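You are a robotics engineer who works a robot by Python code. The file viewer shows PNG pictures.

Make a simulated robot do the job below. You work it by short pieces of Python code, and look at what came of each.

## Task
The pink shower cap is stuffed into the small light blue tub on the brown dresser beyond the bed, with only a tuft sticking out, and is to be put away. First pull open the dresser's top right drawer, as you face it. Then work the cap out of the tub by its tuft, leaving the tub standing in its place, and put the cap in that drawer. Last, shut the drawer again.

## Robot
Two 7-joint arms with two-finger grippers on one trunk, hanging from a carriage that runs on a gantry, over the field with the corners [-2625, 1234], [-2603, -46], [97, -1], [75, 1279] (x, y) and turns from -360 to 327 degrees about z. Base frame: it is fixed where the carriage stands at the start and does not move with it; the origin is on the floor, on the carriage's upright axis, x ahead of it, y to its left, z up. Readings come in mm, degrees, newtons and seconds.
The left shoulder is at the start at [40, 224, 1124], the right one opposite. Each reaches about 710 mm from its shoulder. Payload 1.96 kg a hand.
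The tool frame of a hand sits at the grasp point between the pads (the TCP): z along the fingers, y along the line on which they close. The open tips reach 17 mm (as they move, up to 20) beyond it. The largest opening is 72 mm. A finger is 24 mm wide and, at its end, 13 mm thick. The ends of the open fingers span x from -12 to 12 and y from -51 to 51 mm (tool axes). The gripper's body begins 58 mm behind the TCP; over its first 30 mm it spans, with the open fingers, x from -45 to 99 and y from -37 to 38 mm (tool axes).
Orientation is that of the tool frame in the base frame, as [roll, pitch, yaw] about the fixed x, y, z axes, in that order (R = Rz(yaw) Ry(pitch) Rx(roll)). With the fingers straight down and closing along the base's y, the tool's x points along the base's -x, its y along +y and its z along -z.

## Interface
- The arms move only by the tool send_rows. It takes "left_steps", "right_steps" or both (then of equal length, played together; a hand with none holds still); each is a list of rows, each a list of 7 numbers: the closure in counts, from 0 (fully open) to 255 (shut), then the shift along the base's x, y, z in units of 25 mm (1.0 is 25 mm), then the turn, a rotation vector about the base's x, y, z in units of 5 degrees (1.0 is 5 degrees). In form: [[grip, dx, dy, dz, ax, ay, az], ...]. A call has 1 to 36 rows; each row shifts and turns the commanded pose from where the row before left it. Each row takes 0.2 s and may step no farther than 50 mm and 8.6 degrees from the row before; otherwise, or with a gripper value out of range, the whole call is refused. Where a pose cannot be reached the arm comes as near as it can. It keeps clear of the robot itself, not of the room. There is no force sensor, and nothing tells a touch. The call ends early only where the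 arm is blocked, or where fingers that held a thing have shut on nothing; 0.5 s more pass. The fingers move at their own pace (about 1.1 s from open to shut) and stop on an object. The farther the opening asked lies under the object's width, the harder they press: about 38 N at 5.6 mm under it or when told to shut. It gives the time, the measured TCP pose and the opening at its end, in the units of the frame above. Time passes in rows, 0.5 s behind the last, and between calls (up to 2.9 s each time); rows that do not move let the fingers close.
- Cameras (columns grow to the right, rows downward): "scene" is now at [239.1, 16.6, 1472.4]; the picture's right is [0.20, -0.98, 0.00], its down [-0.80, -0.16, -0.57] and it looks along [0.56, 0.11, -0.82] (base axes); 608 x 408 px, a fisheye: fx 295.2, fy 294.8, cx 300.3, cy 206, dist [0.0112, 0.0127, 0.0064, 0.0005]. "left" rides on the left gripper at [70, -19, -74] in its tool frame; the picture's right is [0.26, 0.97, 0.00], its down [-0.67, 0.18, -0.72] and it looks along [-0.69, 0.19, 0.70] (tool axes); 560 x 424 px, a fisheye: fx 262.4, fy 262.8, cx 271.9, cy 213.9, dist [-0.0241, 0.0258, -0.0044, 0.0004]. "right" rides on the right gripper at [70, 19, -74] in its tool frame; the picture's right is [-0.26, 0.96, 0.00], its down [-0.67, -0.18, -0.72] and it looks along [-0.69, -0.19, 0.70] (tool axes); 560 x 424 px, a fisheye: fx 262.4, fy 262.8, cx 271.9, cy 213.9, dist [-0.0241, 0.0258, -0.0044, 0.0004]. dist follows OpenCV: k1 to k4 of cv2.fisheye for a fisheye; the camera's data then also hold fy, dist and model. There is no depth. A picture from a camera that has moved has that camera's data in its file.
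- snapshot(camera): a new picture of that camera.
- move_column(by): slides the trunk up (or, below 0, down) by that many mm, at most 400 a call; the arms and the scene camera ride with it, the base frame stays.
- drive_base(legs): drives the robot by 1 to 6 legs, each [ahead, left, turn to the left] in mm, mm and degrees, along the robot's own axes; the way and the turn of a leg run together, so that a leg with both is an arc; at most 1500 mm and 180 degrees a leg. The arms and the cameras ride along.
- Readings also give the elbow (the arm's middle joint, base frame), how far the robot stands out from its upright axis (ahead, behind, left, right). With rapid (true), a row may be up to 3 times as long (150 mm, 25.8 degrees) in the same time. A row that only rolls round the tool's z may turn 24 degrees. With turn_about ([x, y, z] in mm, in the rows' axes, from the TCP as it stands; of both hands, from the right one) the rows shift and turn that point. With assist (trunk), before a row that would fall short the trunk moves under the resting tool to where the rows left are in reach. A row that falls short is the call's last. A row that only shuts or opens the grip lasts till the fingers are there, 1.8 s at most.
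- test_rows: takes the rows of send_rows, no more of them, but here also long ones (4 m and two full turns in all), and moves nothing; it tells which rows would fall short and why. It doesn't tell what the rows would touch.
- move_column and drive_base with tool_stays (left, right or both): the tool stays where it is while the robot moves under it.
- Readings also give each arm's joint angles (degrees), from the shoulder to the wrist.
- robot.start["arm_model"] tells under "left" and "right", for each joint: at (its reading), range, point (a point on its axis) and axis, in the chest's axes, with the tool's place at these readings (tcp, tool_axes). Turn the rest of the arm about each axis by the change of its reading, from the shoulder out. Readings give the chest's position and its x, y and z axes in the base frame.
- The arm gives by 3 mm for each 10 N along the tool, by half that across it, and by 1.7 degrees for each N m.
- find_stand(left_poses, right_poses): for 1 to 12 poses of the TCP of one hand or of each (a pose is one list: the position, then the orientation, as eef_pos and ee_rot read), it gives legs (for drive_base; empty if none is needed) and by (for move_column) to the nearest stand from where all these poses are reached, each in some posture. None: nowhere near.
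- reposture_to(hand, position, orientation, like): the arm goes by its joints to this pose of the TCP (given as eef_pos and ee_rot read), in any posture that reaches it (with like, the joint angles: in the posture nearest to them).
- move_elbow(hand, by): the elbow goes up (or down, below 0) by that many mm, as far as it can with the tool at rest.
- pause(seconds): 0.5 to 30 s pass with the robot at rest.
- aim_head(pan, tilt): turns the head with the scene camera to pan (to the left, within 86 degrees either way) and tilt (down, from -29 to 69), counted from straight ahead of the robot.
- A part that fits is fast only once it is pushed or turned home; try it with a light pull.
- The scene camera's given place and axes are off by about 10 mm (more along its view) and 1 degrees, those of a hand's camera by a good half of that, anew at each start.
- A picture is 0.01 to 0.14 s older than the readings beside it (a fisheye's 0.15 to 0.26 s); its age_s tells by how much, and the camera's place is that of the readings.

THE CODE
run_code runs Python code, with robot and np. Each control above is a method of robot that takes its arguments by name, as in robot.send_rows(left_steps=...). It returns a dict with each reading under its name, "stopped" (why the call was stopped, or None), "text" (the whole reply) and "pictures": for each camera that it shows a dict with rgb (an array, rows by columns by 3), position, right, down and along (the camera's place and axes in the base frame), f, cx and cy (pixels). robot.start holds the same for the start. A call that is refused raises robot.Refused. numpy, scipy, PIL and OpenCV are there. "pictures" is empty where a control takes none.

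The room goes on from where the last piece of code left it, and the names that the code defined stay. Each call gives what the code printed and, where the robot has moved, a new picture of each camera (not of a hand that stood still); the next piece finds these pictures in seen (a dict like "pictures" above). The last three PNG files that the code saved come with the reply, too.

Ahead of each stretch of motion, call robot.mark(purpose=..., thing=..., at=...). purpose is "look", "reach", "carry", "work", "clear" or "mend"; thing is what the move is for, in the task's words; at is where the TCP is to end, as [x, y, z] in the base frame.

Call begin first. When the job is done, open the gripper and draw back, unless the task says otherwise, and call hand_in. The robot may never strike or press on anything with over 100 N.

Request:
begin()

```text
The code runs in /workdir/runs/start0.
t: 0.0
left_eef_pos: [396.1, 195.4, 1271.9]
left_ee_rot: [-179.9, -0.1, 179.9]
left_finger_gap: 72.0
left_joint angles: [164.3, -5.7, 3.4, 63.2, 23.0, -101.6, -17.8]
left_elbow: [139.8, 195.7, 1366.1]
right_eef_pos: [337.8, -146.9, 1232.0]
right_ee_rot: [-180.0, 0.1, -179.9]
right_finger_gap: 72.0
right_joint angles: [169.6, -8.2, 22.8, 76.5, 78.6, -93.5, -54.6]
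right_elbow: [111.4, -173.2, 1370.8]
trunk travel left (down, up): [-447.0, 393.0]
robot x, y, heading: [-1.7, 1.5, 0.1]
stands out: [441.0, 94.0, 278.0, 280.0]
chest position: [-0.4, 1.0, 1124.1]
chest axes: [[1.0, 0.0, 0.0], [0.0, 1.0, 0.0], [0.0, 0.0, 1.0]]
head pan, tilt: [11.3, 55.0]
at 0 s; pictures: scene, right, left
```

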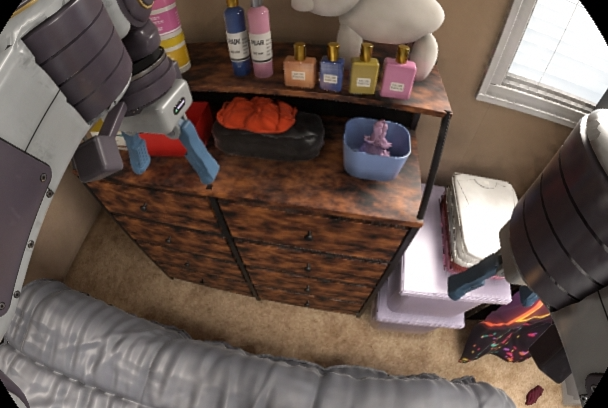

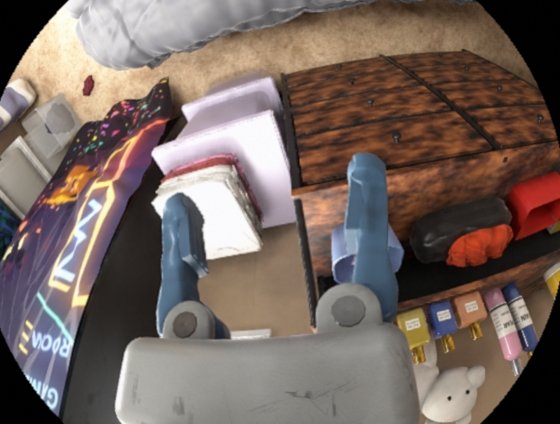

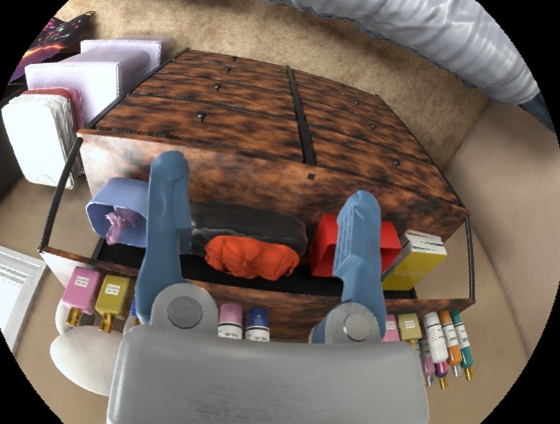

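```python
import cv2, os
from PIL import Image
S=robot.start
print(S.keys())
for k,p in S['pictures'].items():
    print(k,{a:(b if a!='rgb' else b.shape) for a,b in p.items()})
print(S['arm_model'])
def save(p,name,box=None,s=3):
    im=p['rgb']
    if box: im=im[box[1]:box[3],box[0]:box[2]]
    Image.fromarray(cv2.resize(im,None,fx=s,fy=s,interpolation=cv2.INTER_CUBIC)).save(name)
P0=S['pictures']
for k in P0: save(P0[k],k+'0.png',s=2.5)
```

```text
dict_keys(['stopped', 'text', 't', 'left_eef_pos', 'left_ee_rot', 'left_finger_gap', 'left_joint angles', 'left_elbow', 'right_eef_pos', 'right_ee_rot', 'right_finger_gap', 'right_joint angles', 'right_elbow', 'trunk travel left (down, up)', 'robot x, y, heading', 'stands out', 'chest position', 'chest axes', 'head pan, tilt', 'pictures', 'arm_model'])
scene {'position': array([ 239.1,   16.6, 1472.4]), 'right': array([ 0.1951, -0.9808,  0.    ]), 'down': array([-0.8037, -0.1599, -0.5732]), 'along': array([ 0.5622,  0.1118, -0.8194]), 'f': 295.2, 'cx': 300.3, 'cy': 206.0, 'fy': 294.8, 'dist': array([0.0112, 0.0127, 0.0064, 0.0005]), 'model': 'fisheye', 'age_s': 0.249, 'rgb': (408, 608, 3)}
right {'position': array([ 267. , -128.4, 1309.2]), 'right': array([2.636e-01, 9.646e-01, 1.000e-04]), 'down': array([ 0.6729, -0.184 ,  0.7165]), 'along': array([ 0.6911, -0.1889, -0.6976]), 'f': 262.4, 'cx': 271.9, 'cy': 213.9, 'fy': 262.8, 'dist': array([-0.0241,  0.0258, -0.0044,  0.0004]), 'model': 'fisheye', 'age_s': 0.211, 'rgb': (424, 560, 3)}
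left {'position': array([ 325.4,  176.9, 1345. ]), 'right': array([-2.614e-01,  9.653e-01,  2.000e-04]), 'down': array([0.6747, 0.1826, 0.7151]), 'along': array([ 0.6902,  0.1871, -0.699 ]), 'f': 262.4, 'cx': 271.9, 'cy': 213.9, 'fy': 262.8, 'dist': array([-0.0241,  0.0258, -0.0044,  0.0004]), 'model': 'fisheye', 'age_s': 0.17, 'rgb': (424, 560, 3)}
{'left': {'at': [164.25, -5.65, 3.35, 63.16, 22.99, -101.63, -17.79], 'range': [[-66.0, 170.0], [-23.0, 147.0], [-147.0, 147.0], [2.0, 144.0], [-84.0, 84.0], [-115.0, 115.0], [-172.0, 172.0]], 'point': [[40.0, 157.9, 0.0], [40.0, 222.7, 0.0], [61.1, 215.0, 74.9], [137.0, 195.4, 241.9], [331.2, 174.0, 307.0], [395.9, 194.8, 321.0], [395.9, 194.8, 266.0]], 'axis': [[0.0, -1.0, 0.0], [-0.9625, 0.0, 0.2714], [-0.2701, 0.0985, -0.9578], [0.083, 0.9934, 0.0788], [-0.1921, -0.0616, 0.9794], [0.3055, -0.9522, 0.0001], [-0.0001, 0.0, 1.0]], 'slides': [False, False, False, False, False, False, False], 'tcp': [395.9, 194.8, 148.0], 'tool_axes': [[-1.0, 0.0, -0.0001], [0.0, 1.0, 0.0], [0.0001, 0.0, -1.0]]}, 'right': {'at': [169.6, -8.17, 22.76, 76.46, 78.56, -93.46, -54.64], 'range': [[-66.0, 170.0], [-23.0, 147.0], [-147.0, 147.0], [2.0, 144.0], [-84.0, 84.0], [-115.0, 115.0], [-172.0, 172.0]], 'point': [[40.0, -157.9, 0.0], [40.0, -222.7, 0.0], [54.0, -211.6, 76.1], [111.5, -175.0, 247.6], [296.9, -91.0, 278.1], [337.0, -147.5, 282.3], [337.1, -147.4, 227.3]], 'axis': [[0.0, -1.0, 0.0], [0.9836, 0.0, -0.1806], [0.1787, 0.1421, 0.9736], [-0.4041, 0.9128, -0.059], [0.0363, -0.0485, -0.9982], [-0.8156, -0.5786, -0.0015], [0.0014, 0.0007, -1.0]], 'slides': [False, False, False, False, False, False, False], 'tcp': [337.2, -147.3, 109.3], 'tool_axes': [[-1.0, 0.0001, -0.0014], [0.0001, 1.0, 0.0007], [0.0014, 0.0007, -1.0]]}}
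at 0 s; pictures: scene0.png, right0.png, left0.png
```

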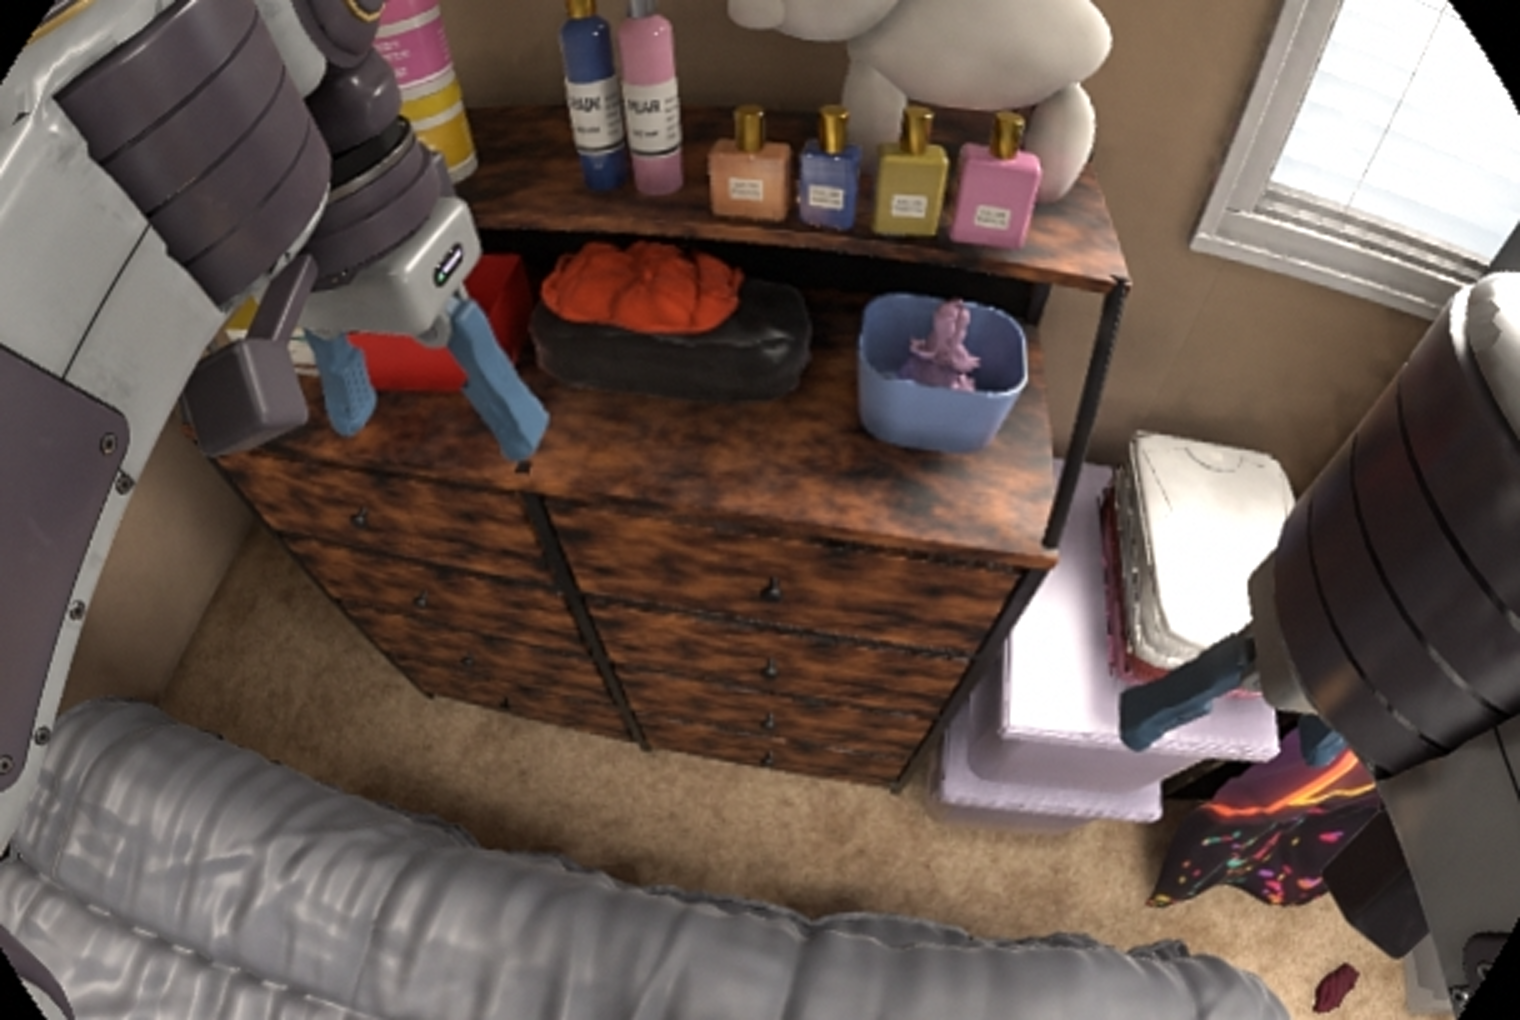

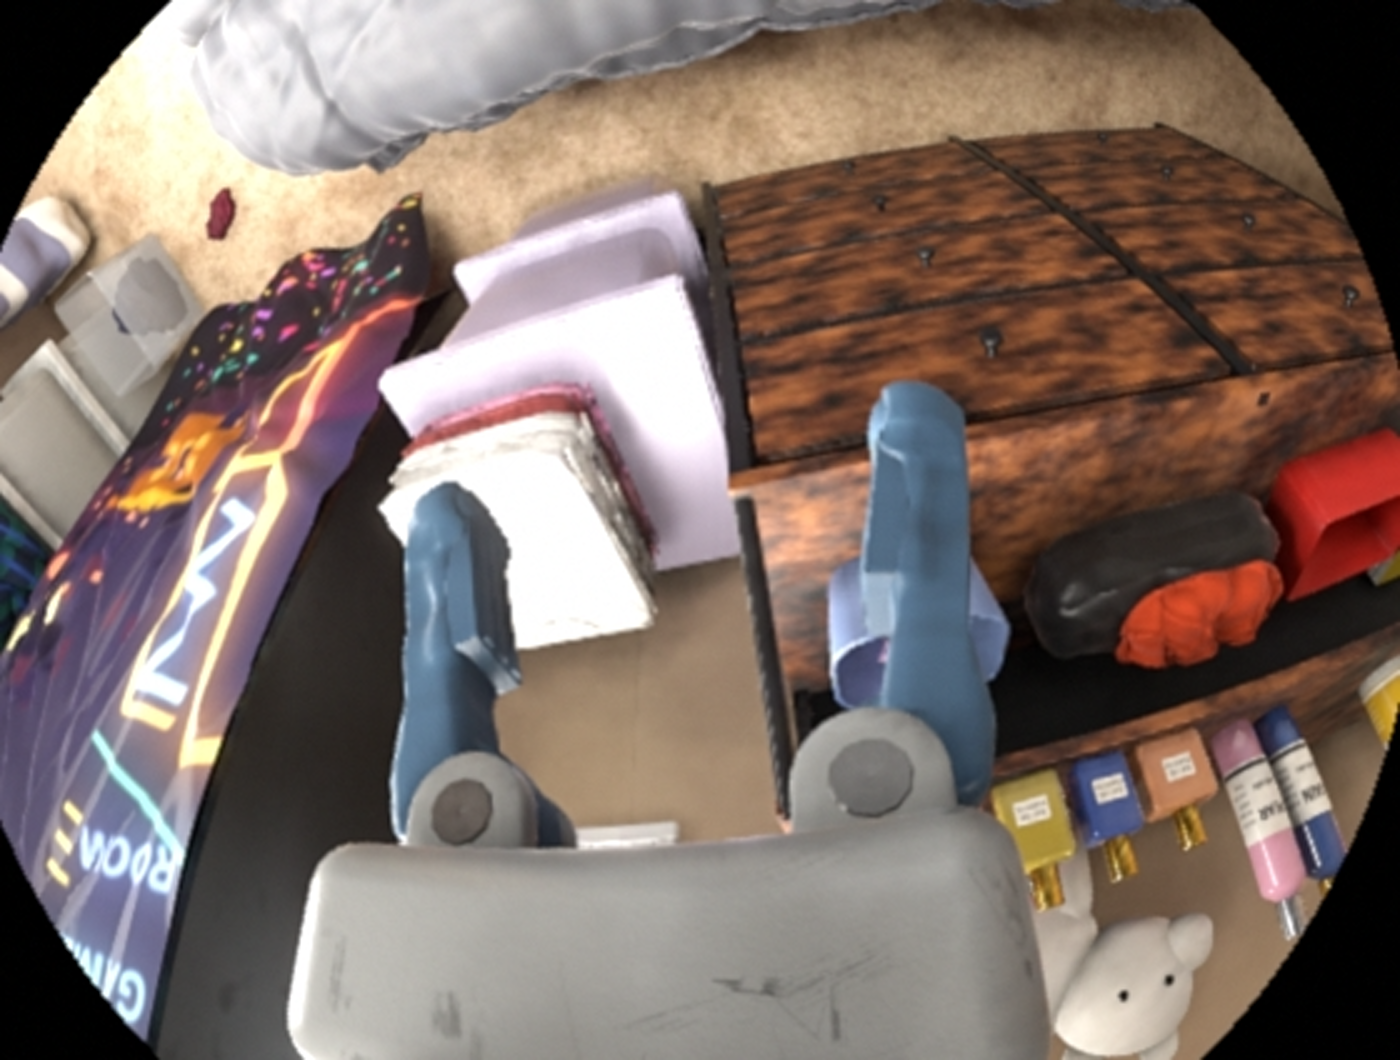

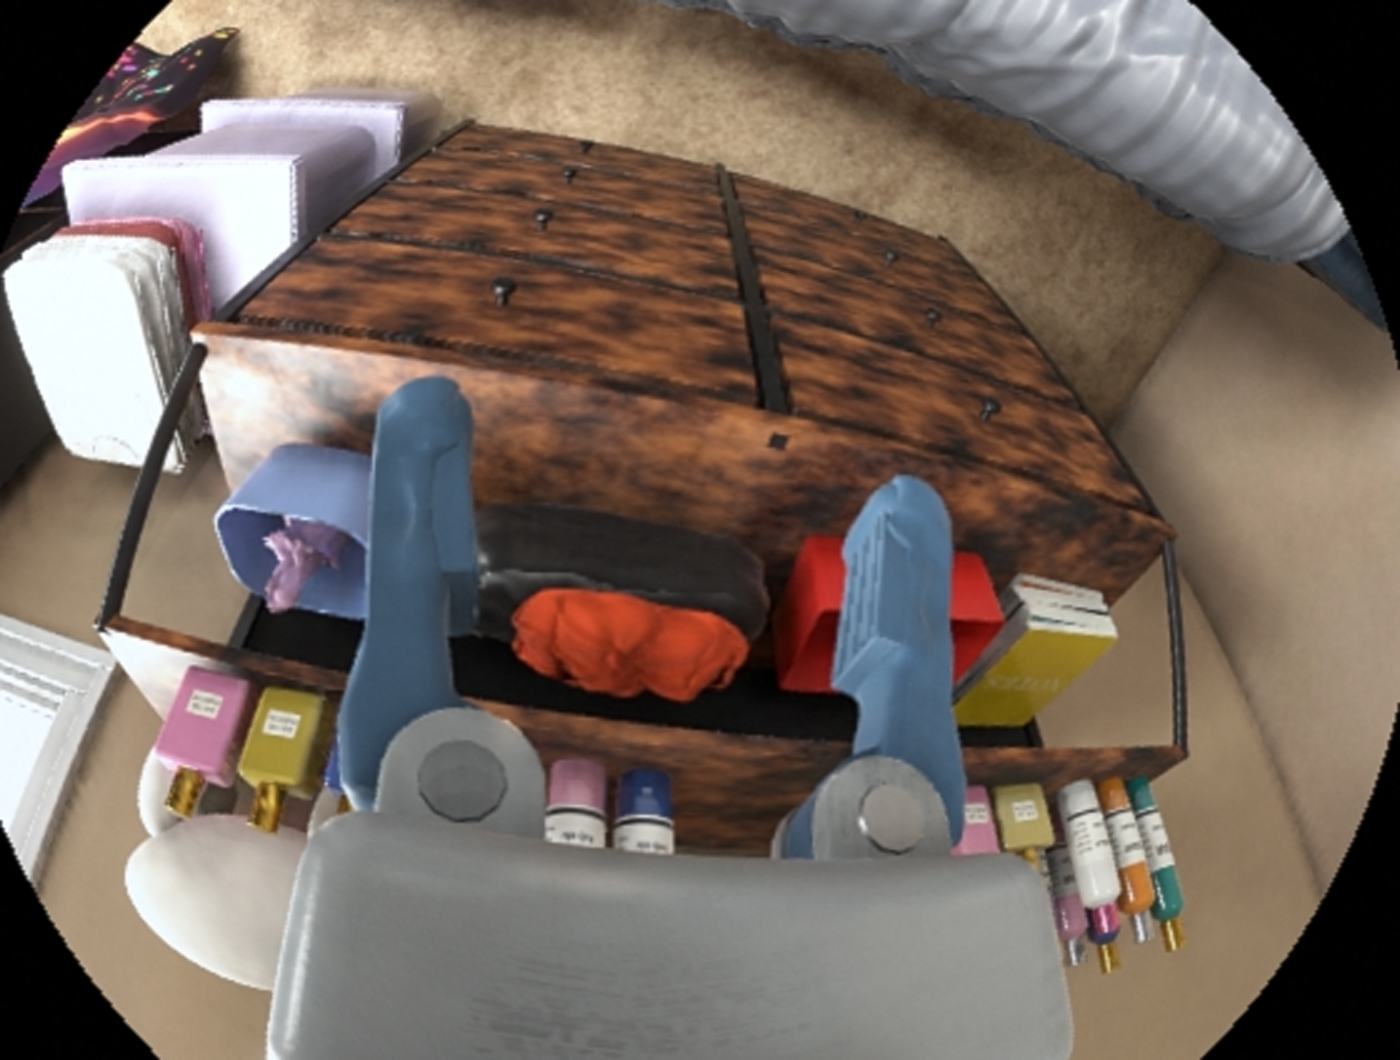

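```python
from scipy.spatial.transform import Rotation as Rot
np.set_printoptions(precision=1,suppress=True,linewidth=150)
def ray(p,uv):
    K=np.array([[p['f'],0,p['cx']],[0,p['fy'],p['cy']],[0,0,1]])
    x=(uv[0]-p['cx'])/p['f'];y=(uv[1]-p['cy'])/p['fy']
    td=np.hypot(x,y);t=td;k=p['dist']
    for i in range(30):
        f=t*(1+k[0]*t**2+k[1]*t**4+k[2]*t**6+k[3]*t**8)-td
        df=1+3*k[0]*t**2+5*k[1]*t**4+7*k[2]*t**6+9*k[3]*t**8
        t-=f/df
    s=np.sin(t)/max(td,1e-9)
    d=x*s*np.array(p['right'])+y*s*np.array(p['down'])+np.cos(t)*np.array(p['along'])
    return np.array(p['position'],float),d/np.linalg.norm(d)
def proj(p,X):
    X=np.atleast_2d(X).astype(float)-p['position']
    x=X@p['right'];y=X@p['down'];z=X@p['along']
    r=np.hypot(x,y);t=np.arctan2(r,z);k=p['dist']
    td=t*(1+k[0]*t**2+k[1]*t**4+k[2]*t**6+k[3]*t**8)
    return np.stack([p['cx']+p['f']*td*x/np.maximum(r,1e-9),p['cy']+p['fy']*td*y/np.maximum(r,1e-9)],1)
def tri(*obs):
    A=np.zeros((3,3));b=np.zeros(3);rs=[]
    for p,uv in obs:
        o,d=ray(p,uv);M=np.eye(3)-np.outer(d,d);A+=M;b+=M@o;rs.append((o,d,M))
    X=np.linalg.solve(A,b)
    return X,np.array([np.linalg.norm(M@(X-o)) for o,d,M in rs])
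def onz(p,uv,z):
    o,d=ray(p,uv);return o+d*(z-o[2])/d[2]
def u(x,y,s=2.5,box=(0,0)): return ((x+.5)/s-.5+box[0],(y+.5)/s-.5+box[1])
sc,R0,L0=P0['scene'],P0['right'],P0['left']
pts={'knob':[(sc,u(772,593)),(R0,u(991,339)),(L0,u(504,287))],
'knob2':[(sc,u(770,669)),(R0,u(925,254)),(L0,u(543,215))],
'knobL':[(sc,u(359,519)),(R0,u(1351,294)),(L0,u(991,405))],
'topFR':[(sc,u(1056,556)),(R0,u(729,489)),(L0,u(192,334))],
'square':[(sc,u(524,467)),(R0,u(1263,399)),(L0,u(778,441))],
'shelfFR':[(sc,u(1128,280)),(L0,u(97,627))],
'tuft':[(sc,u(953,303)),(L0,u(281,607))],
'footR':[(sc,u(897,790)),(R0,u(707,185)),(L0,u(470,121))],
'pinklabel':[(sc,u(992,216)),(L0,u(203,703))],
'yellabel':[(sc,u(908,206)),(R0,u(1030,808)),(L0,u(281,722))],
}
for k,v in pts.items(): print(k,*tri(*v))
save(sc,'a.png',(325,95,465,245),7)
save(L0,'b.png',(30,120,190,270),7)
```

```text
knob [599.8  78.  799. ] [12.7  5.9  7. ]
knob2 [595.8  76.2 600. ] [15.4  6.6  9. ]
knobL [578.6 565.4 823.6] [13.6  4.6 10.1]
topFR [ 625.6 -189.3  911.2] [10.   6.8  3.4]
square [621.5 331.9 922.3] [12.3  4.3  8.1]
shelfFR [ 770.3 -203.3 1132.5] [3.1 3.1]
tuft [ 824.9  -66.9 1031.2] [2.7 2.7]
footR [ 613.1 -176.5   54.4] [22.4 10.9 11.9]
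pinklabel [ 775.5  -74.9 1164.6] [2.2 2.2]
yellabel [ 749.9    1.9 1172.7] [7.7 5.1 3. ]
at 0 s; pictures: a.png, b.png
```

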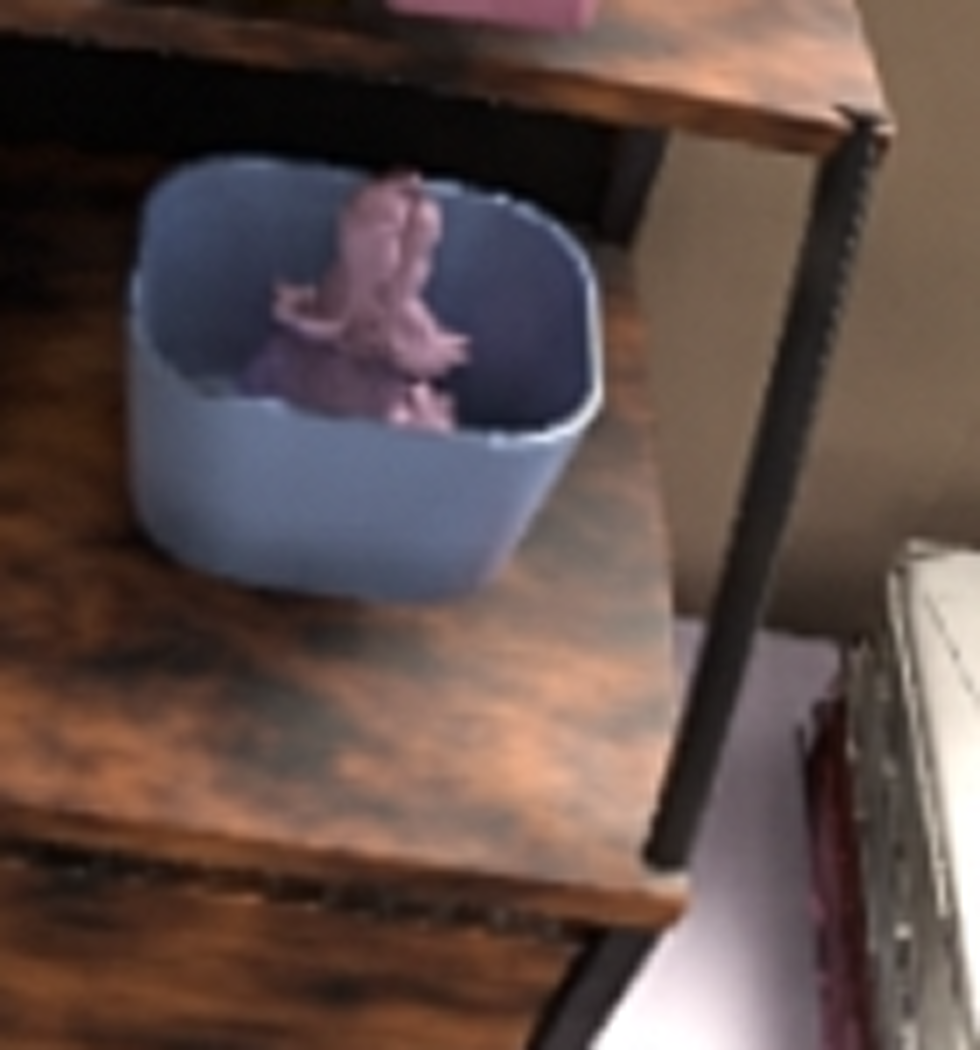

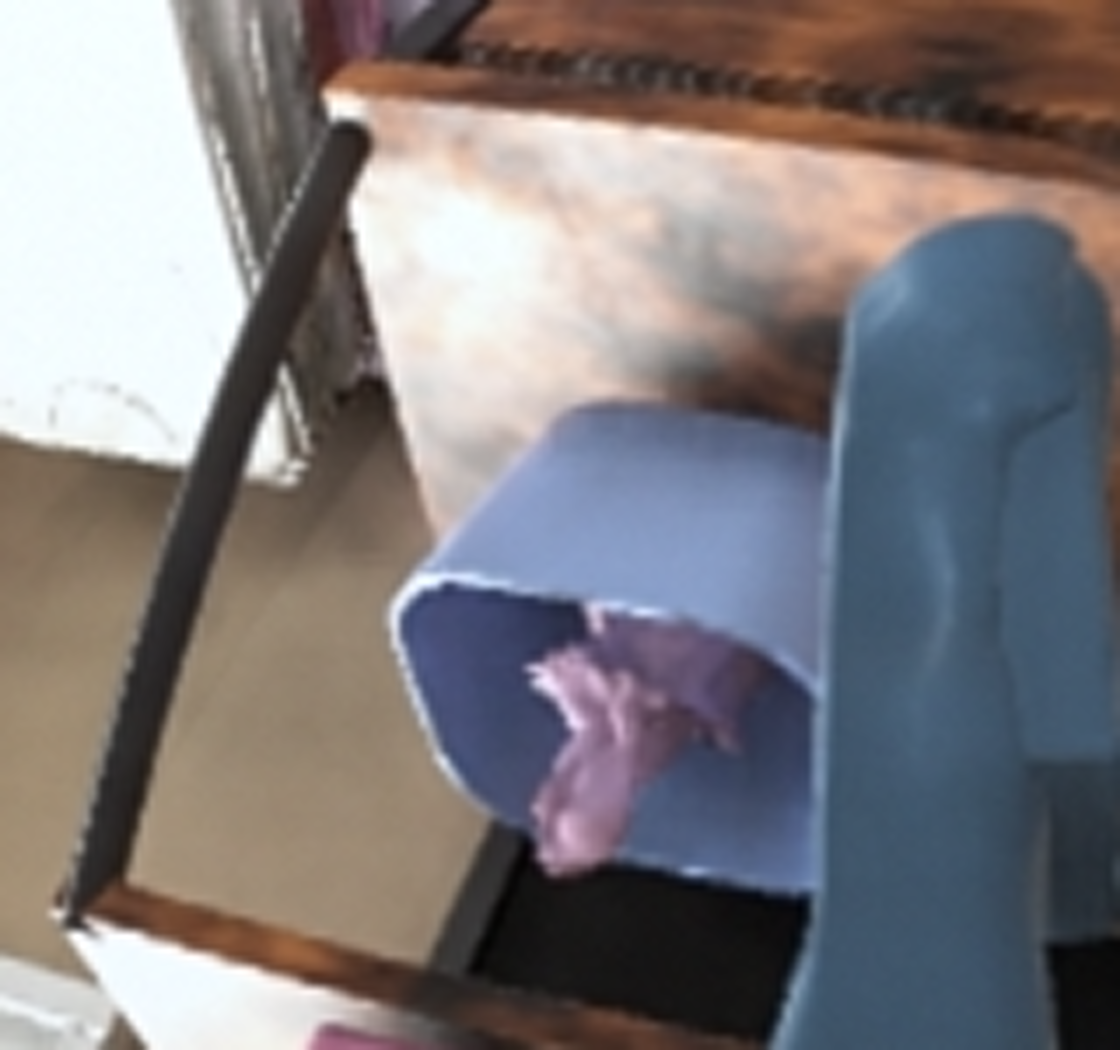

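```python
def rect(p,O,ex,ey,nx,ny,res):
    g=np.mgrid[0:ny,0:nx]
    X=np.array(O)+g[1].reshape(-1,1)*res*np.array(ex)+g[0].reshape(-1,1)*res*np.array(ey)
    uv=proj(p,X).astype(np.float32)
    return cv2.remap(p['rgb'],uv[:,0].reshape(ny,nx),uv[:,1].reshape(ny,nx),cv2.INTER_CUBIC)
ims=[rect(p,(622,900,1000),(0,-1,0),(0,0,-1),600,520,2) for p in (sc,L0,R0)]
Image.fromarray(np.hstack(ims)).save('a.png')
ims=[rect(p,(1000,500,915),(0,-1,0),(-1,0,0),600,350,1.3) for p in (sc,L0,R0)]
Image.fromarray(np.hstack(ims)).save('b.png')
ims=[rect(p,(900,1200,0),(0,-1,0),(-1,0,0),1100,450,2) for p in (sc,L0,R0)]
Image.fromarray(np.vstack(ims)).save('c.png')
```

```text
at 0 s; pictures: a.png, b.png, c.png
```

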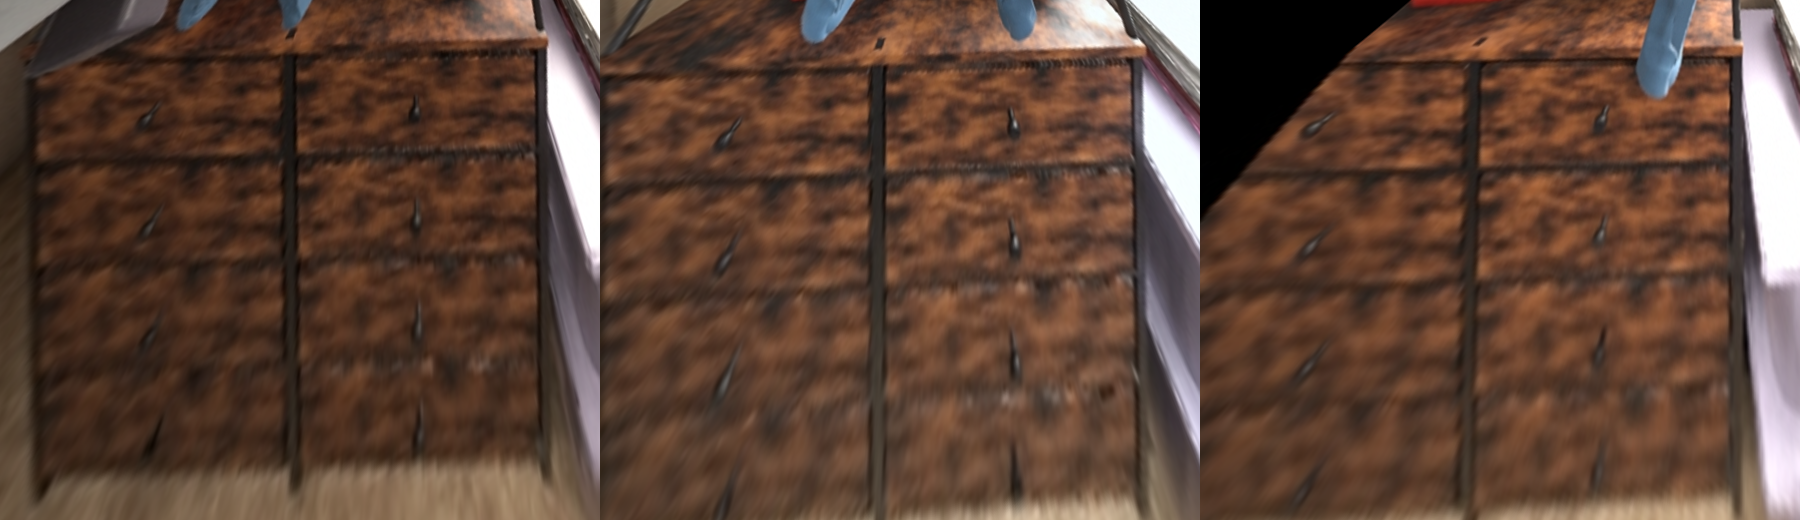

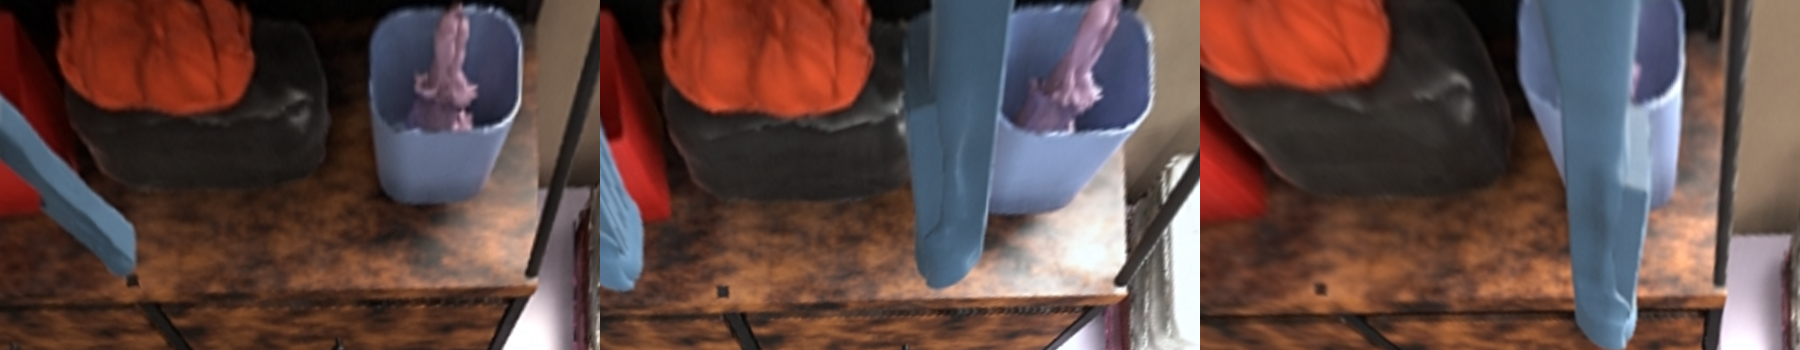

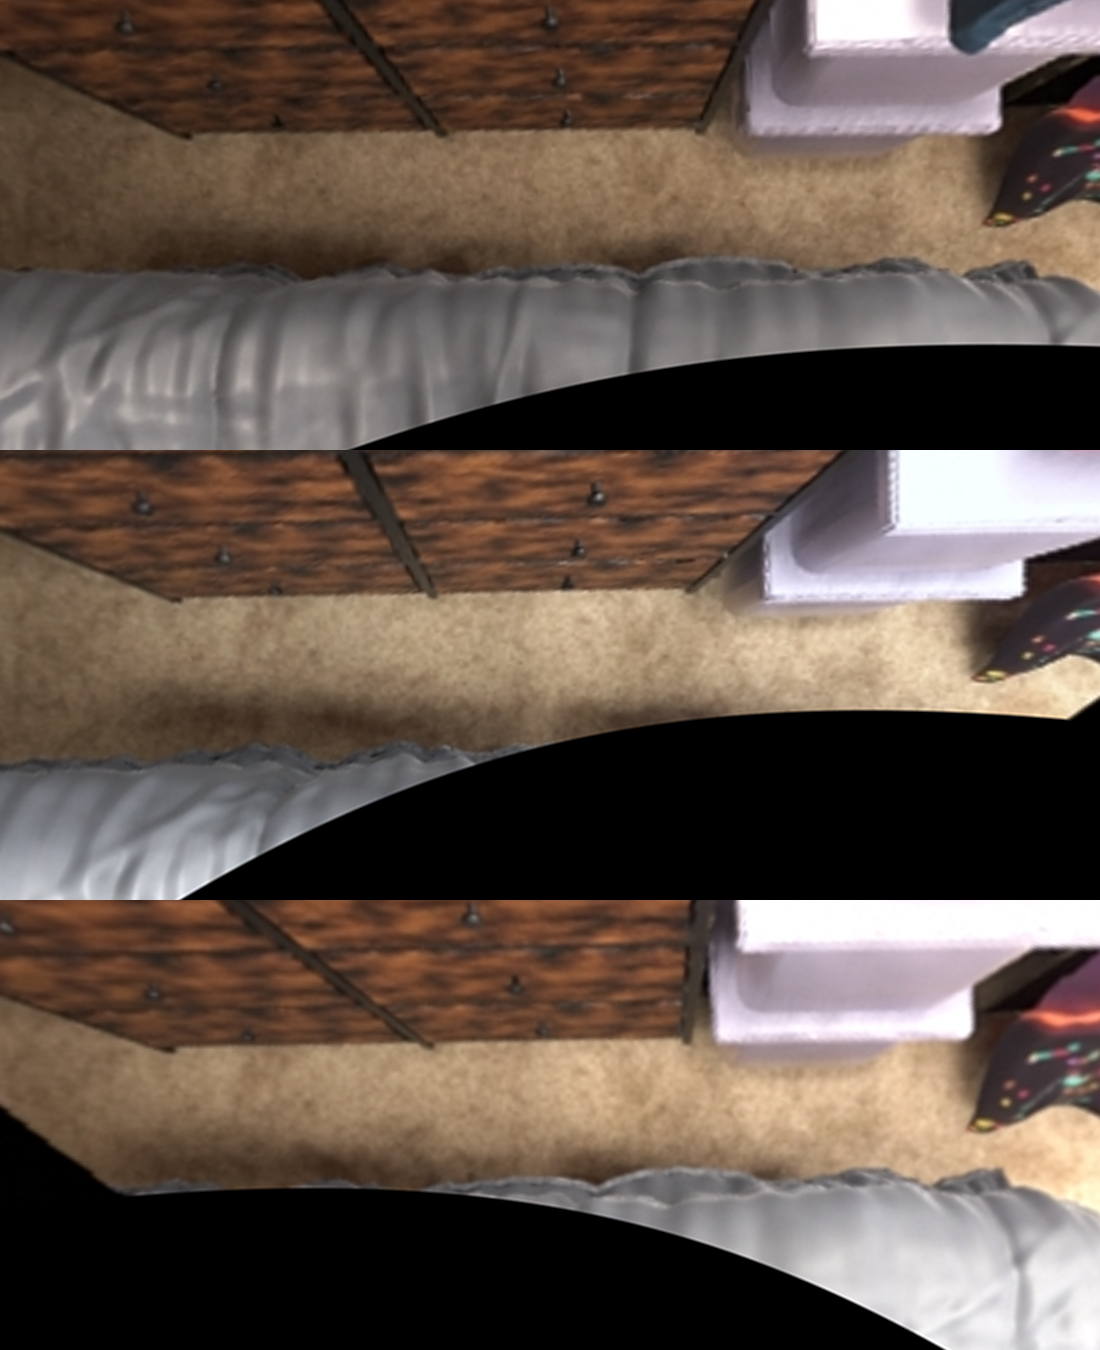

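```python
from scipy.optimize import least_squares
sc['cam']='scene';L0['cam']='left';R0['cam']='right'
CAL={k:np.zeros(6) for k in ('scene','left','right')}
def cor(p,cal=None):
    c=(cal or CAL)[p['cam']]
    M=np.stack([p['right'],p['down'],p['along']],1)
    U_,_,Vt=np.linalg.svd(M);M=U_@Vt
    M2=M@Rot.from_rotvec(np.radians(c[3:])).as_matrix()
    q=dict(p);q['position']=np.array(p['position'])+M@c[:3];q['right'],q['down'],q['along']=M2.T
    return q
def gray(im):
    g=cv2.cvtColor(im,cv2.COLOR_RGB2GRAY).astype(np.float32)
    g=np.log(g+10)
    return cv2.GaussianBlur(g,(0,0),1)-cv2.GaussianBlur(g,(0,0),10)
def match(pa,pb,O,ex,ey,nx,ny,res,cells,h=22,sr=25,th=.7):
    qa,qb=cor(pa),cor(pb)
    A=gray(rect(qa,O,ex,ey,nx,ny,res));B=gray(rect(qb,O,ex,ey,nx,ny,res));out=[]
    for x,y in cells:
        if min(x,y)<h+sr or x+h+sr>=nx or y+h+sr>=ny: continue
        T=A[y-h:y+h+1,x-h:x+h+1]
        r=cv2.matchTemplate(B[y-h-sr:y+h+sr+1,x-h-sr:x+h+sr+1],T,cv2.TM_CCOEFF_NORMED)
        _,m,_,(i,j)=cv2.minMaxLoc(r)
        if m<th or i in(0,2*sr) or j in (0,2*sr): continue
        di=(r[j,i-1]-r[j,i+1])/(2*(r[j,i-1]-2*m+r[j,i+1]));dj=(r[j-1,i]-r[j+1,i])/(2*(r[j-1,i]-2*m+r[j+1,i]))
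        W=lambda a,b:np.array(O)+a*res*np.array(ex)+b*res*np.array(ey)
        out.append(((pa,proj(qa,W(x,y))[0]),(pb,proj(qb,W(x+i+di-sr,y+j+dj-sr))[0])))
    return out
def allmatches():
    M=[]
    for pa,pb in ((sc,L0),(sc,R0),(L0,R0)):
        cells=[(int((1000-y)/2),int((1100-z)/2)) for y in (-100,-10,160,250,420,480,700) for z in (830,750,630,550,420,340,200)]
        m=match(pa,pb,(622,1000,1100),(0,-1,0),(0,0,-1),700,620,2,cells);M+=[('front',x) for x in m];n1=len(m)
        cells=[(int((600-y)/1.3),int((1000-x)/1.3)) for y in range(-130,450,40) for x in (670,700)]
        m=match(pa,pb,(1000,600,915),(0,-1,0),(-1,0,0),700,350,1.3,cells,th=.75);M+=[('top',x) for x in m];n2=len(m)
        cells=[(int((1200-y)/2),int((900-x)/2)) for y in range(-650,1000,80) for x in (480,530)]
        m=match(pa,pb,(900,1200,0),(0,-1,0),(-1,0,0),1100,450,2,cells,th=.55);M+=[('floor',x) for x in m]
        print(n1,n2,len(m))
    return M
M=allmatches()
M+=[('free',tuple(v)) for k,v in pts.items() if k not in('tuft','footR')]
def unpack(x): return {'scene':x[:6],'left':x[6:12],'right':x[12:18]}
sig=np.array([6,6,10,.7,.7,.7]+[3.5,3.5,6,.4,.4,.4]*2)
def resid(x,M):
    cal=unpack(x);cache={};r=[]
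    def C(p):
        if id(p) not in cache: cache[id(p)]=cor(p,cal)
        return cache[id(p)]
    for kind,obs in M:
        ob=[(C(p),uv) for p,uv in obs]
        if kind=='free': X=tri(*ob)[0]
        else:
            if kind=='front': a=np.radians(x[19]);n=np.array([np.cos(a),np.sin(a),0]);d=x[18]
            elif kind=='top': n=np.array([0,0,1.]);d=x[20]
            else: n=np.array([0,0,1.]);d=0
            Xs=[]
            for p,uv in ob:
                o,dd=ray(p,uv);Xs.append(o+dd*(d-n@o)/(n@dd))
            X=np.mean(Xs,0)
        for p,uv in ob: r+=list((proj(p,X)[0]-uv)/(0.3 if kind!='free' else .6))
    r=np.array(r);r=np.sign(r)*np.sqrt(4*np.log1p(r*r/4))
    return np.r_[r,x[:18]/sig]
x0=np.r_[np.zeros(18),625,1,915]
s=least_squares(resid,x0,args=(M,),max_nfev=25);np.set_printoptions(precision=2)
print(s.x,s.cost,len(s.fun));print(np.sqrt(np.diag(np.linalg.inv(s.jac.T@s.jac))))
CAL=unpack(s.x);XB=s.x
for k,v in pts.items(): print(k,*tri(*[(cor(p),uv) for p,uv in v]))
```

```text
24 12 42
28 17 42
44 16 42
[ -3.7    2.91  -1.72  -0.1   -0.7   -0.23  -3.88   0.7   -1.05  -0.37  -0.02  -0.01   2.52  -0.31  -2.26  -0.63  -0.29  -0.17 617.24   1.06 920.94] 98.47170455813051 1130
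[2.44 2.39 3.93 0.1  0.2  0.23 2.52 2.43 3.67 0.09 0.21 0.21 2.57 2.34 3.7  0.1  0.21 0.2  3.43 0.27 2.53]
knob [599.83  80.26 801.24] [0.63 0.23 0.45]
knob2 [599.63  78.95 595.18] [2.31 0.44 2.1 ]
knobL [589.24 588.53 803.11] [0.85 0.44 1.26]
topFR [ 622.33 -184.18  918.17] [1.76 1.64 0.91]
square [623.02 336.21 920.66] [0.46 0.25 0.42]
shelfFR [ 739.18 -180.06 1149.51] [0.86 0.86]
tuft [ 780.49  -48.83 1061.65] [0.06 0.06]
footR [ 627.5  -179.88   16.71] [3.59 1.37 2.51]
pinklabel [ 740.26  -58.72 1181.49] [0.61 0.61]
yellabel [ 739.53    5.42 1178.64] [0.78 0.45 0.47]
at 0 s; pictures: none, as the robot has not moved
```

```python
np.set_printoptions(precision=1)
scc,L0c,R0c=cor(sc),cor(L0),cor(R0)
rimS=[u(x,y,7,(325,95)) for x,y in [(133,300),(150,195),(190,162),(260,155),(470,188),(540,212),(590,270),(599,380),(570,425),(500,440),(400,426),(280,404),(200,388),(150,350)]]
rimL=[u(x,y,7,(30,120)) for x,y in [(395,620),(420,580),(520,590),(650,615),(750,650),(810,690),(440,770),(500,820),(690,872),(800,890)]]
import matplotlib
```

```text
Traceback (most recent call last):
  File "code5", line 6, in <module>
    import matplotlib
ModuleNotFoundError: No module named 'matplotlib'
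at 0 s; pictures: none, as the robot has not moved
```

```python
rows=[]
for z in (1005,1020,1035):
    ims=[rect(p,(880,70,z),(0,-1,0),(-1,0,0),480,400,.5).copy() for p in (scc,L0c,R0c)]
    for im in ims:
        for i in range(0,480,40): cv2.line(im,(i,0),(i,399),(0,255,0),1)
        for i in range(0,400,40): cv2.line(im,(0,i),(479,i),(0,255,0),1)
    rows.append(np.hstack(ims))
Image.fromarray(np.vstack(rows)).save('a.png')
ims=[rect(p,(640,120,801),(0,-1,0),(-1,0,0),400,400,.2).copy() for p in (scc,L0c,R0c)]
for im in ims:
    im[:]=np.clip((im/255.)**.6*255,0,255)
    for i in range(0,400,50): cv2.line(im,(i,0),(i,10),(0,255,0),1);cv2.line(im,(0,i),(10,i),(0,255,0),1)
Image.fromarray(np.hstack(ims)).save('b.png')
```

```text
at 0 s; pictures: a.png, b.png
```

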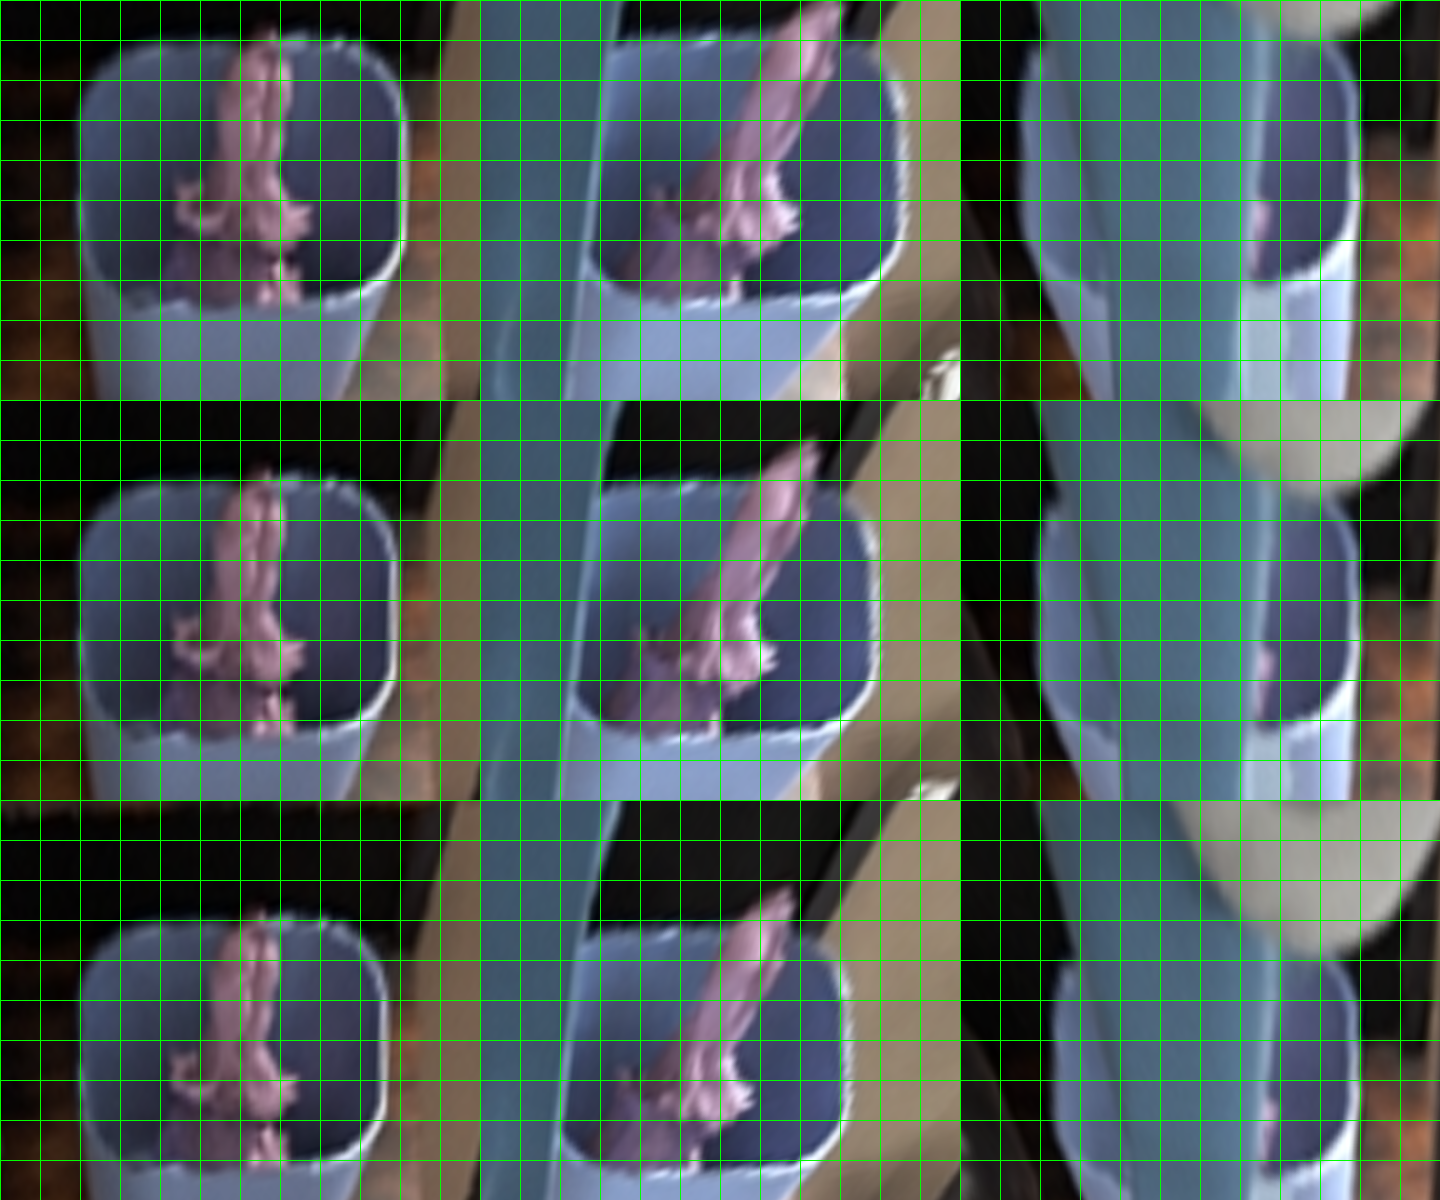

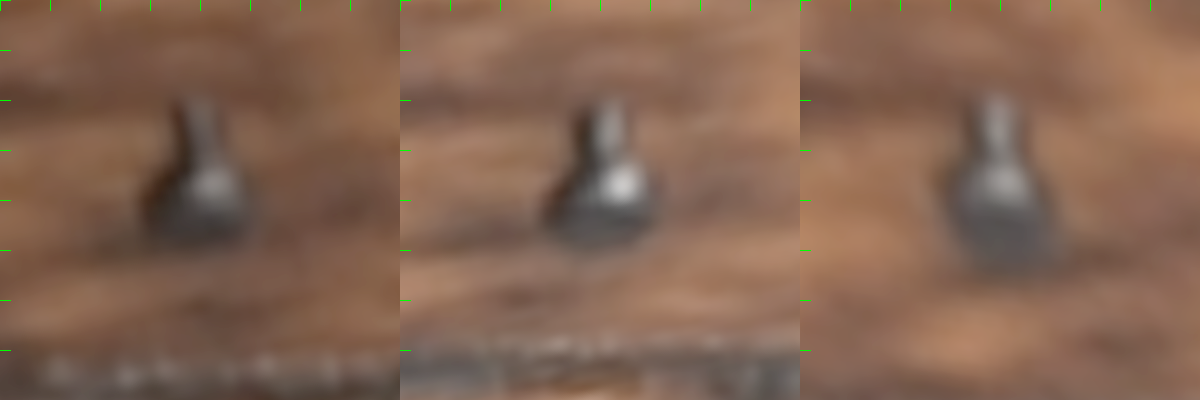

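```python
AM=S['arm_model']
def Rt(pitch,yaw=0,roll=0):
    # pitch: degrees below horizontal; roll 0: hand camera below
    t=np.radians(pitch)
    R=np.array([[-np.sin(t),0,-np.cos(t)],[0,1,0],[np.cos(t),0,-np.sin(t)]]).T
    return Rot.from_euler('z',yaw,degrees=True).as_matrix()@R@Rot.from_euler('z',roll,degrees=True).as_matrix()
def rpy(R): return Rot.from_matrix(R).as_euler('xyz',degrees=True)
def Rm(e): return Rot.from_euler('xyz',e,degrees=True).as_matrix()
def pose6(p,R): return [float(v) for v in list(p)+list(rpy(R))]
def fk(h,q,chest):
    m=AM[h];R=np.eye(3);t=np.zeros(3);P=[]
    for i in range(7):
        a=np.array(m['axis'][i]);a=a/np.linalg.norm(a);c=np.array(m['point'][i])
        P.append(R@c+t)
        Ri=Rot.from_rotvec(a*np.radians(q[i]-m['at'][i])).as_matrix()
        t=t+R@(c-Ri@c);R=R@Ri
    P.append(R@np.array(m['tcp'])+t);Rc=Rot.from_euler('z',chest[3],degrees=True).as_matrix()
    return np.array(P)@Rc.T+np.array(chest[:3]),Rc@R@np.array(m['tool_axes']).T
def ik(h,p,R,chest,q0,w=.02):
    rg=np.array(AM[h]['range'])
    def f(q):
        P,Rq=fk(h,q,chest)
        return np.r_[P[-1]-p,3*np.degrees(Rot.from_matrix(Rq@R.T).as_rotvec()),w*(q-q0)]
    s=least_squares(f,np.clip(q0,rg[:,0]+1,rg[:,1]-1),bounds=(rg[:,0],rg[:,1]))
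    return s.x,np.linalg.norm(s.fun[:6]),fk(h,s.x,chest)[0]
LP=[((590,80,805),Rt(30,1)),((400,77,805),Rt(30,1))]
RP=[((778,-49,1045),Rt(25,1)),((690,-49,1160),Rt(5,1)),((600,-49,1180),Rt(10,1)),((540,-60,840),Rt(88,0))]
print(robot.find_stand(left_poses=[pose6(*x) for x in LP],right_poses=[pose6(*x) for x in RP]))
for chest in ((85,5,1124,0),(85,10,1124,12),(85,15,1124,20),(85,10,1024,12),(85,15,1024,20)):
    print(chest)
    for h,PP in(('left',LP),('right',RP)):
        q=np.array(AM[h]['at'])
        for p,R in PP:
            q,e,P=ik(h,np.array(p),R,chest,q);print('  ',h,p,q,round(e,1),P[3])
```

```text
{'stopped': None, 'text': 'legs: [[96.5, 1.6, 0.0], [0.0, 0.0, 15.0]]\nby: -100.0', 'legs': [[96.5, 1.6, 0.0], [0.0, 0.0, 15.0]], 'by': -100.0, 'pictures': {}}
(85, 5, 1124, 0)
   left (590, 80, 805) [100.2 -23.   15.4  86.   38.8  41.1  31. ] 0.0 [ 363.   119.1 1139.7]
   left (400, 77, 805) [ 95.3 -23.   35.7 118.7  84.   52.5  69.2] 35.5 [ 359.6  110.9 1123.4]
   right (778, -49, 1045) [105.2 -15.   28.6  30.1  28.   -2.5 -16.1] 0.0 [ 371.  -137.5 1165.5]
   right (690, -49, 1160) [136.7  -5.5  36.8  82.7  36.6  32.5   0.6] 0.0 [ 318.1 -176.2 1296.3]
   right (600, -49, 1180) [152.2  -1.3  46.  105.2  50.2  28.1  13.1] 0.0 [ 263.5 -191.7 1345. ]
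   right (540, -60, 840) [108.8  -5.2  37.5  72.5  40.7 -30.5  -6.3] 0.0 [ 376.3 -177.  1186.4]
(85, 10, 1124, 12)
   left (590, 80, 805) [ 93.9 -23.   28.   71.4  32.   39.7   4.1] 0.0 [ 332.2  173.9 1115.7]
   left (400, 77, 805) [ 89.1 -23.   42.5 108.9  84.   62.5  50.6] 20.6 [ 329.7  167.9 1099.9]
   right (778, -49, 1045) [120.3   4.9  26.9  64.7  29.5  13.2  -9.2] 0.0 [ 404.9 -159.5 1234. ]
   right (690, -49, 1160) [143.4   7.8  31.4  98.7  43.6  38.8   5.7] 0.0 [ 345.2 -183.7 1318.7]
   right (600, -49, 1180) [158.6   7.8  39.2 118.5  57.6  29.8  20.6] 0.0 [ 286.9 -193.  1358.7]
   right (540, -60, 840) [114.3  12.7  35.   91.   40.4 -20.9  -1.2] 0.0 [ 418.1 -189.8 1209.1]
(85, 15, 1124, 20)
   left (590, 80, 805) [ 85.7 -23.   39.6  60.3  25.8  39.4 -19.9] 0.0 [ 303.6  205.8 1085.4]
   left (400, 77, 805) [ 70.4   1.2  60.5 109.2  34.2  87.7 -34.3] 0.0 [ 279.6  303.1 1023.7]
   right (778, -49, 1045) [127.6  16.1  22.2  78.9  30.5  19.6  -7.4] 0.0 [ 423.4 -165.  1258.2]
   right (690, -49, 1160) [149.4  16.   25.5 108.5  47.8  42.2   8.9] 0.0 [ 361.1 -185.7 1329.7]
   right (600, -49, 1180) [164.8  12.8  32.6 127.4  61.2  30.1  25.2] 0.0 [ 298.  -190.3 1366.4]
   right (540, -60, 840) [119.4  23.4  28.9 101.7  38.4 -15.8   1.7] 0.0 [ 441.4 -189.4 1222.8]
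(85, 10, 1024, 12)
   left (590, 80, 805) [116.4 -23.   33.3  87.2  36.3  31.9  13.9] 0.0 [ 316.9  168.5 1107.3]
   left (400, 77, 805) [116.7 -23.   56.7 128.3  84.   43.5  58.5] 20.0 [ 311.8  159.9 1114. ]
   right (778, -49, 1045) [129.3   4.2  29.2  58.8  33.9   0.2 -13.9] 0.0 [ 384.1 -159.9 1170.5]
   right (690, -49, 1160) [153.4   8.4  32.8  90.3  41.3  22.8  -3.5] 0.0 [ 309.5 -193.8 1246.1]
   right (600, -49, 1180) [169.   10.6  39.9 106.7  52.3  13.2   4.9] 0.0 [ 245.5 -214.6 1274.7]
   right (540, -60, 840) [129.8  14.3  37.1  95.4  45.7 -32.7  -1.4] 0.0 [ 387.2 -202.6 1171.2]
(85, 15, 1024, 20)
   left (590, 80, 805) [108.3 -23.   44.3  76.4  36.2  32.4  -4.3] 0.0 [ 300.5  203.  1077.9]
   left (400, 77, 805) [110.6 -23.   61.  121.4  84.   49.5  45.3] 14.6 [ 295.9  196.6 1092.5]
   right (778, -49, 1045) [137.8  15.4  24.2  74.   35.2   6.4 -12.1] 0.0 [ 396.9 -170.3 1195.3]
   right (690, -49, 1160) [160.6  16.3  26.7 100.2  44.6  25.6  -2.3] 0.0 [ 320.8 -201.1 1255. ]
   right (600, -49, 1180) [170.   23.5  44.1 113.6  66.2  17.4   2.6] 0.0 [ 286.9 -240.1 1263.5]
   right (540, -60, 840) [131.1  30.3  40.4 104.6  56.4 -25.3  -2.9] 0.0 [ 417.2 -224.4 1162. ]
at 0 s; pictures: scene
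```

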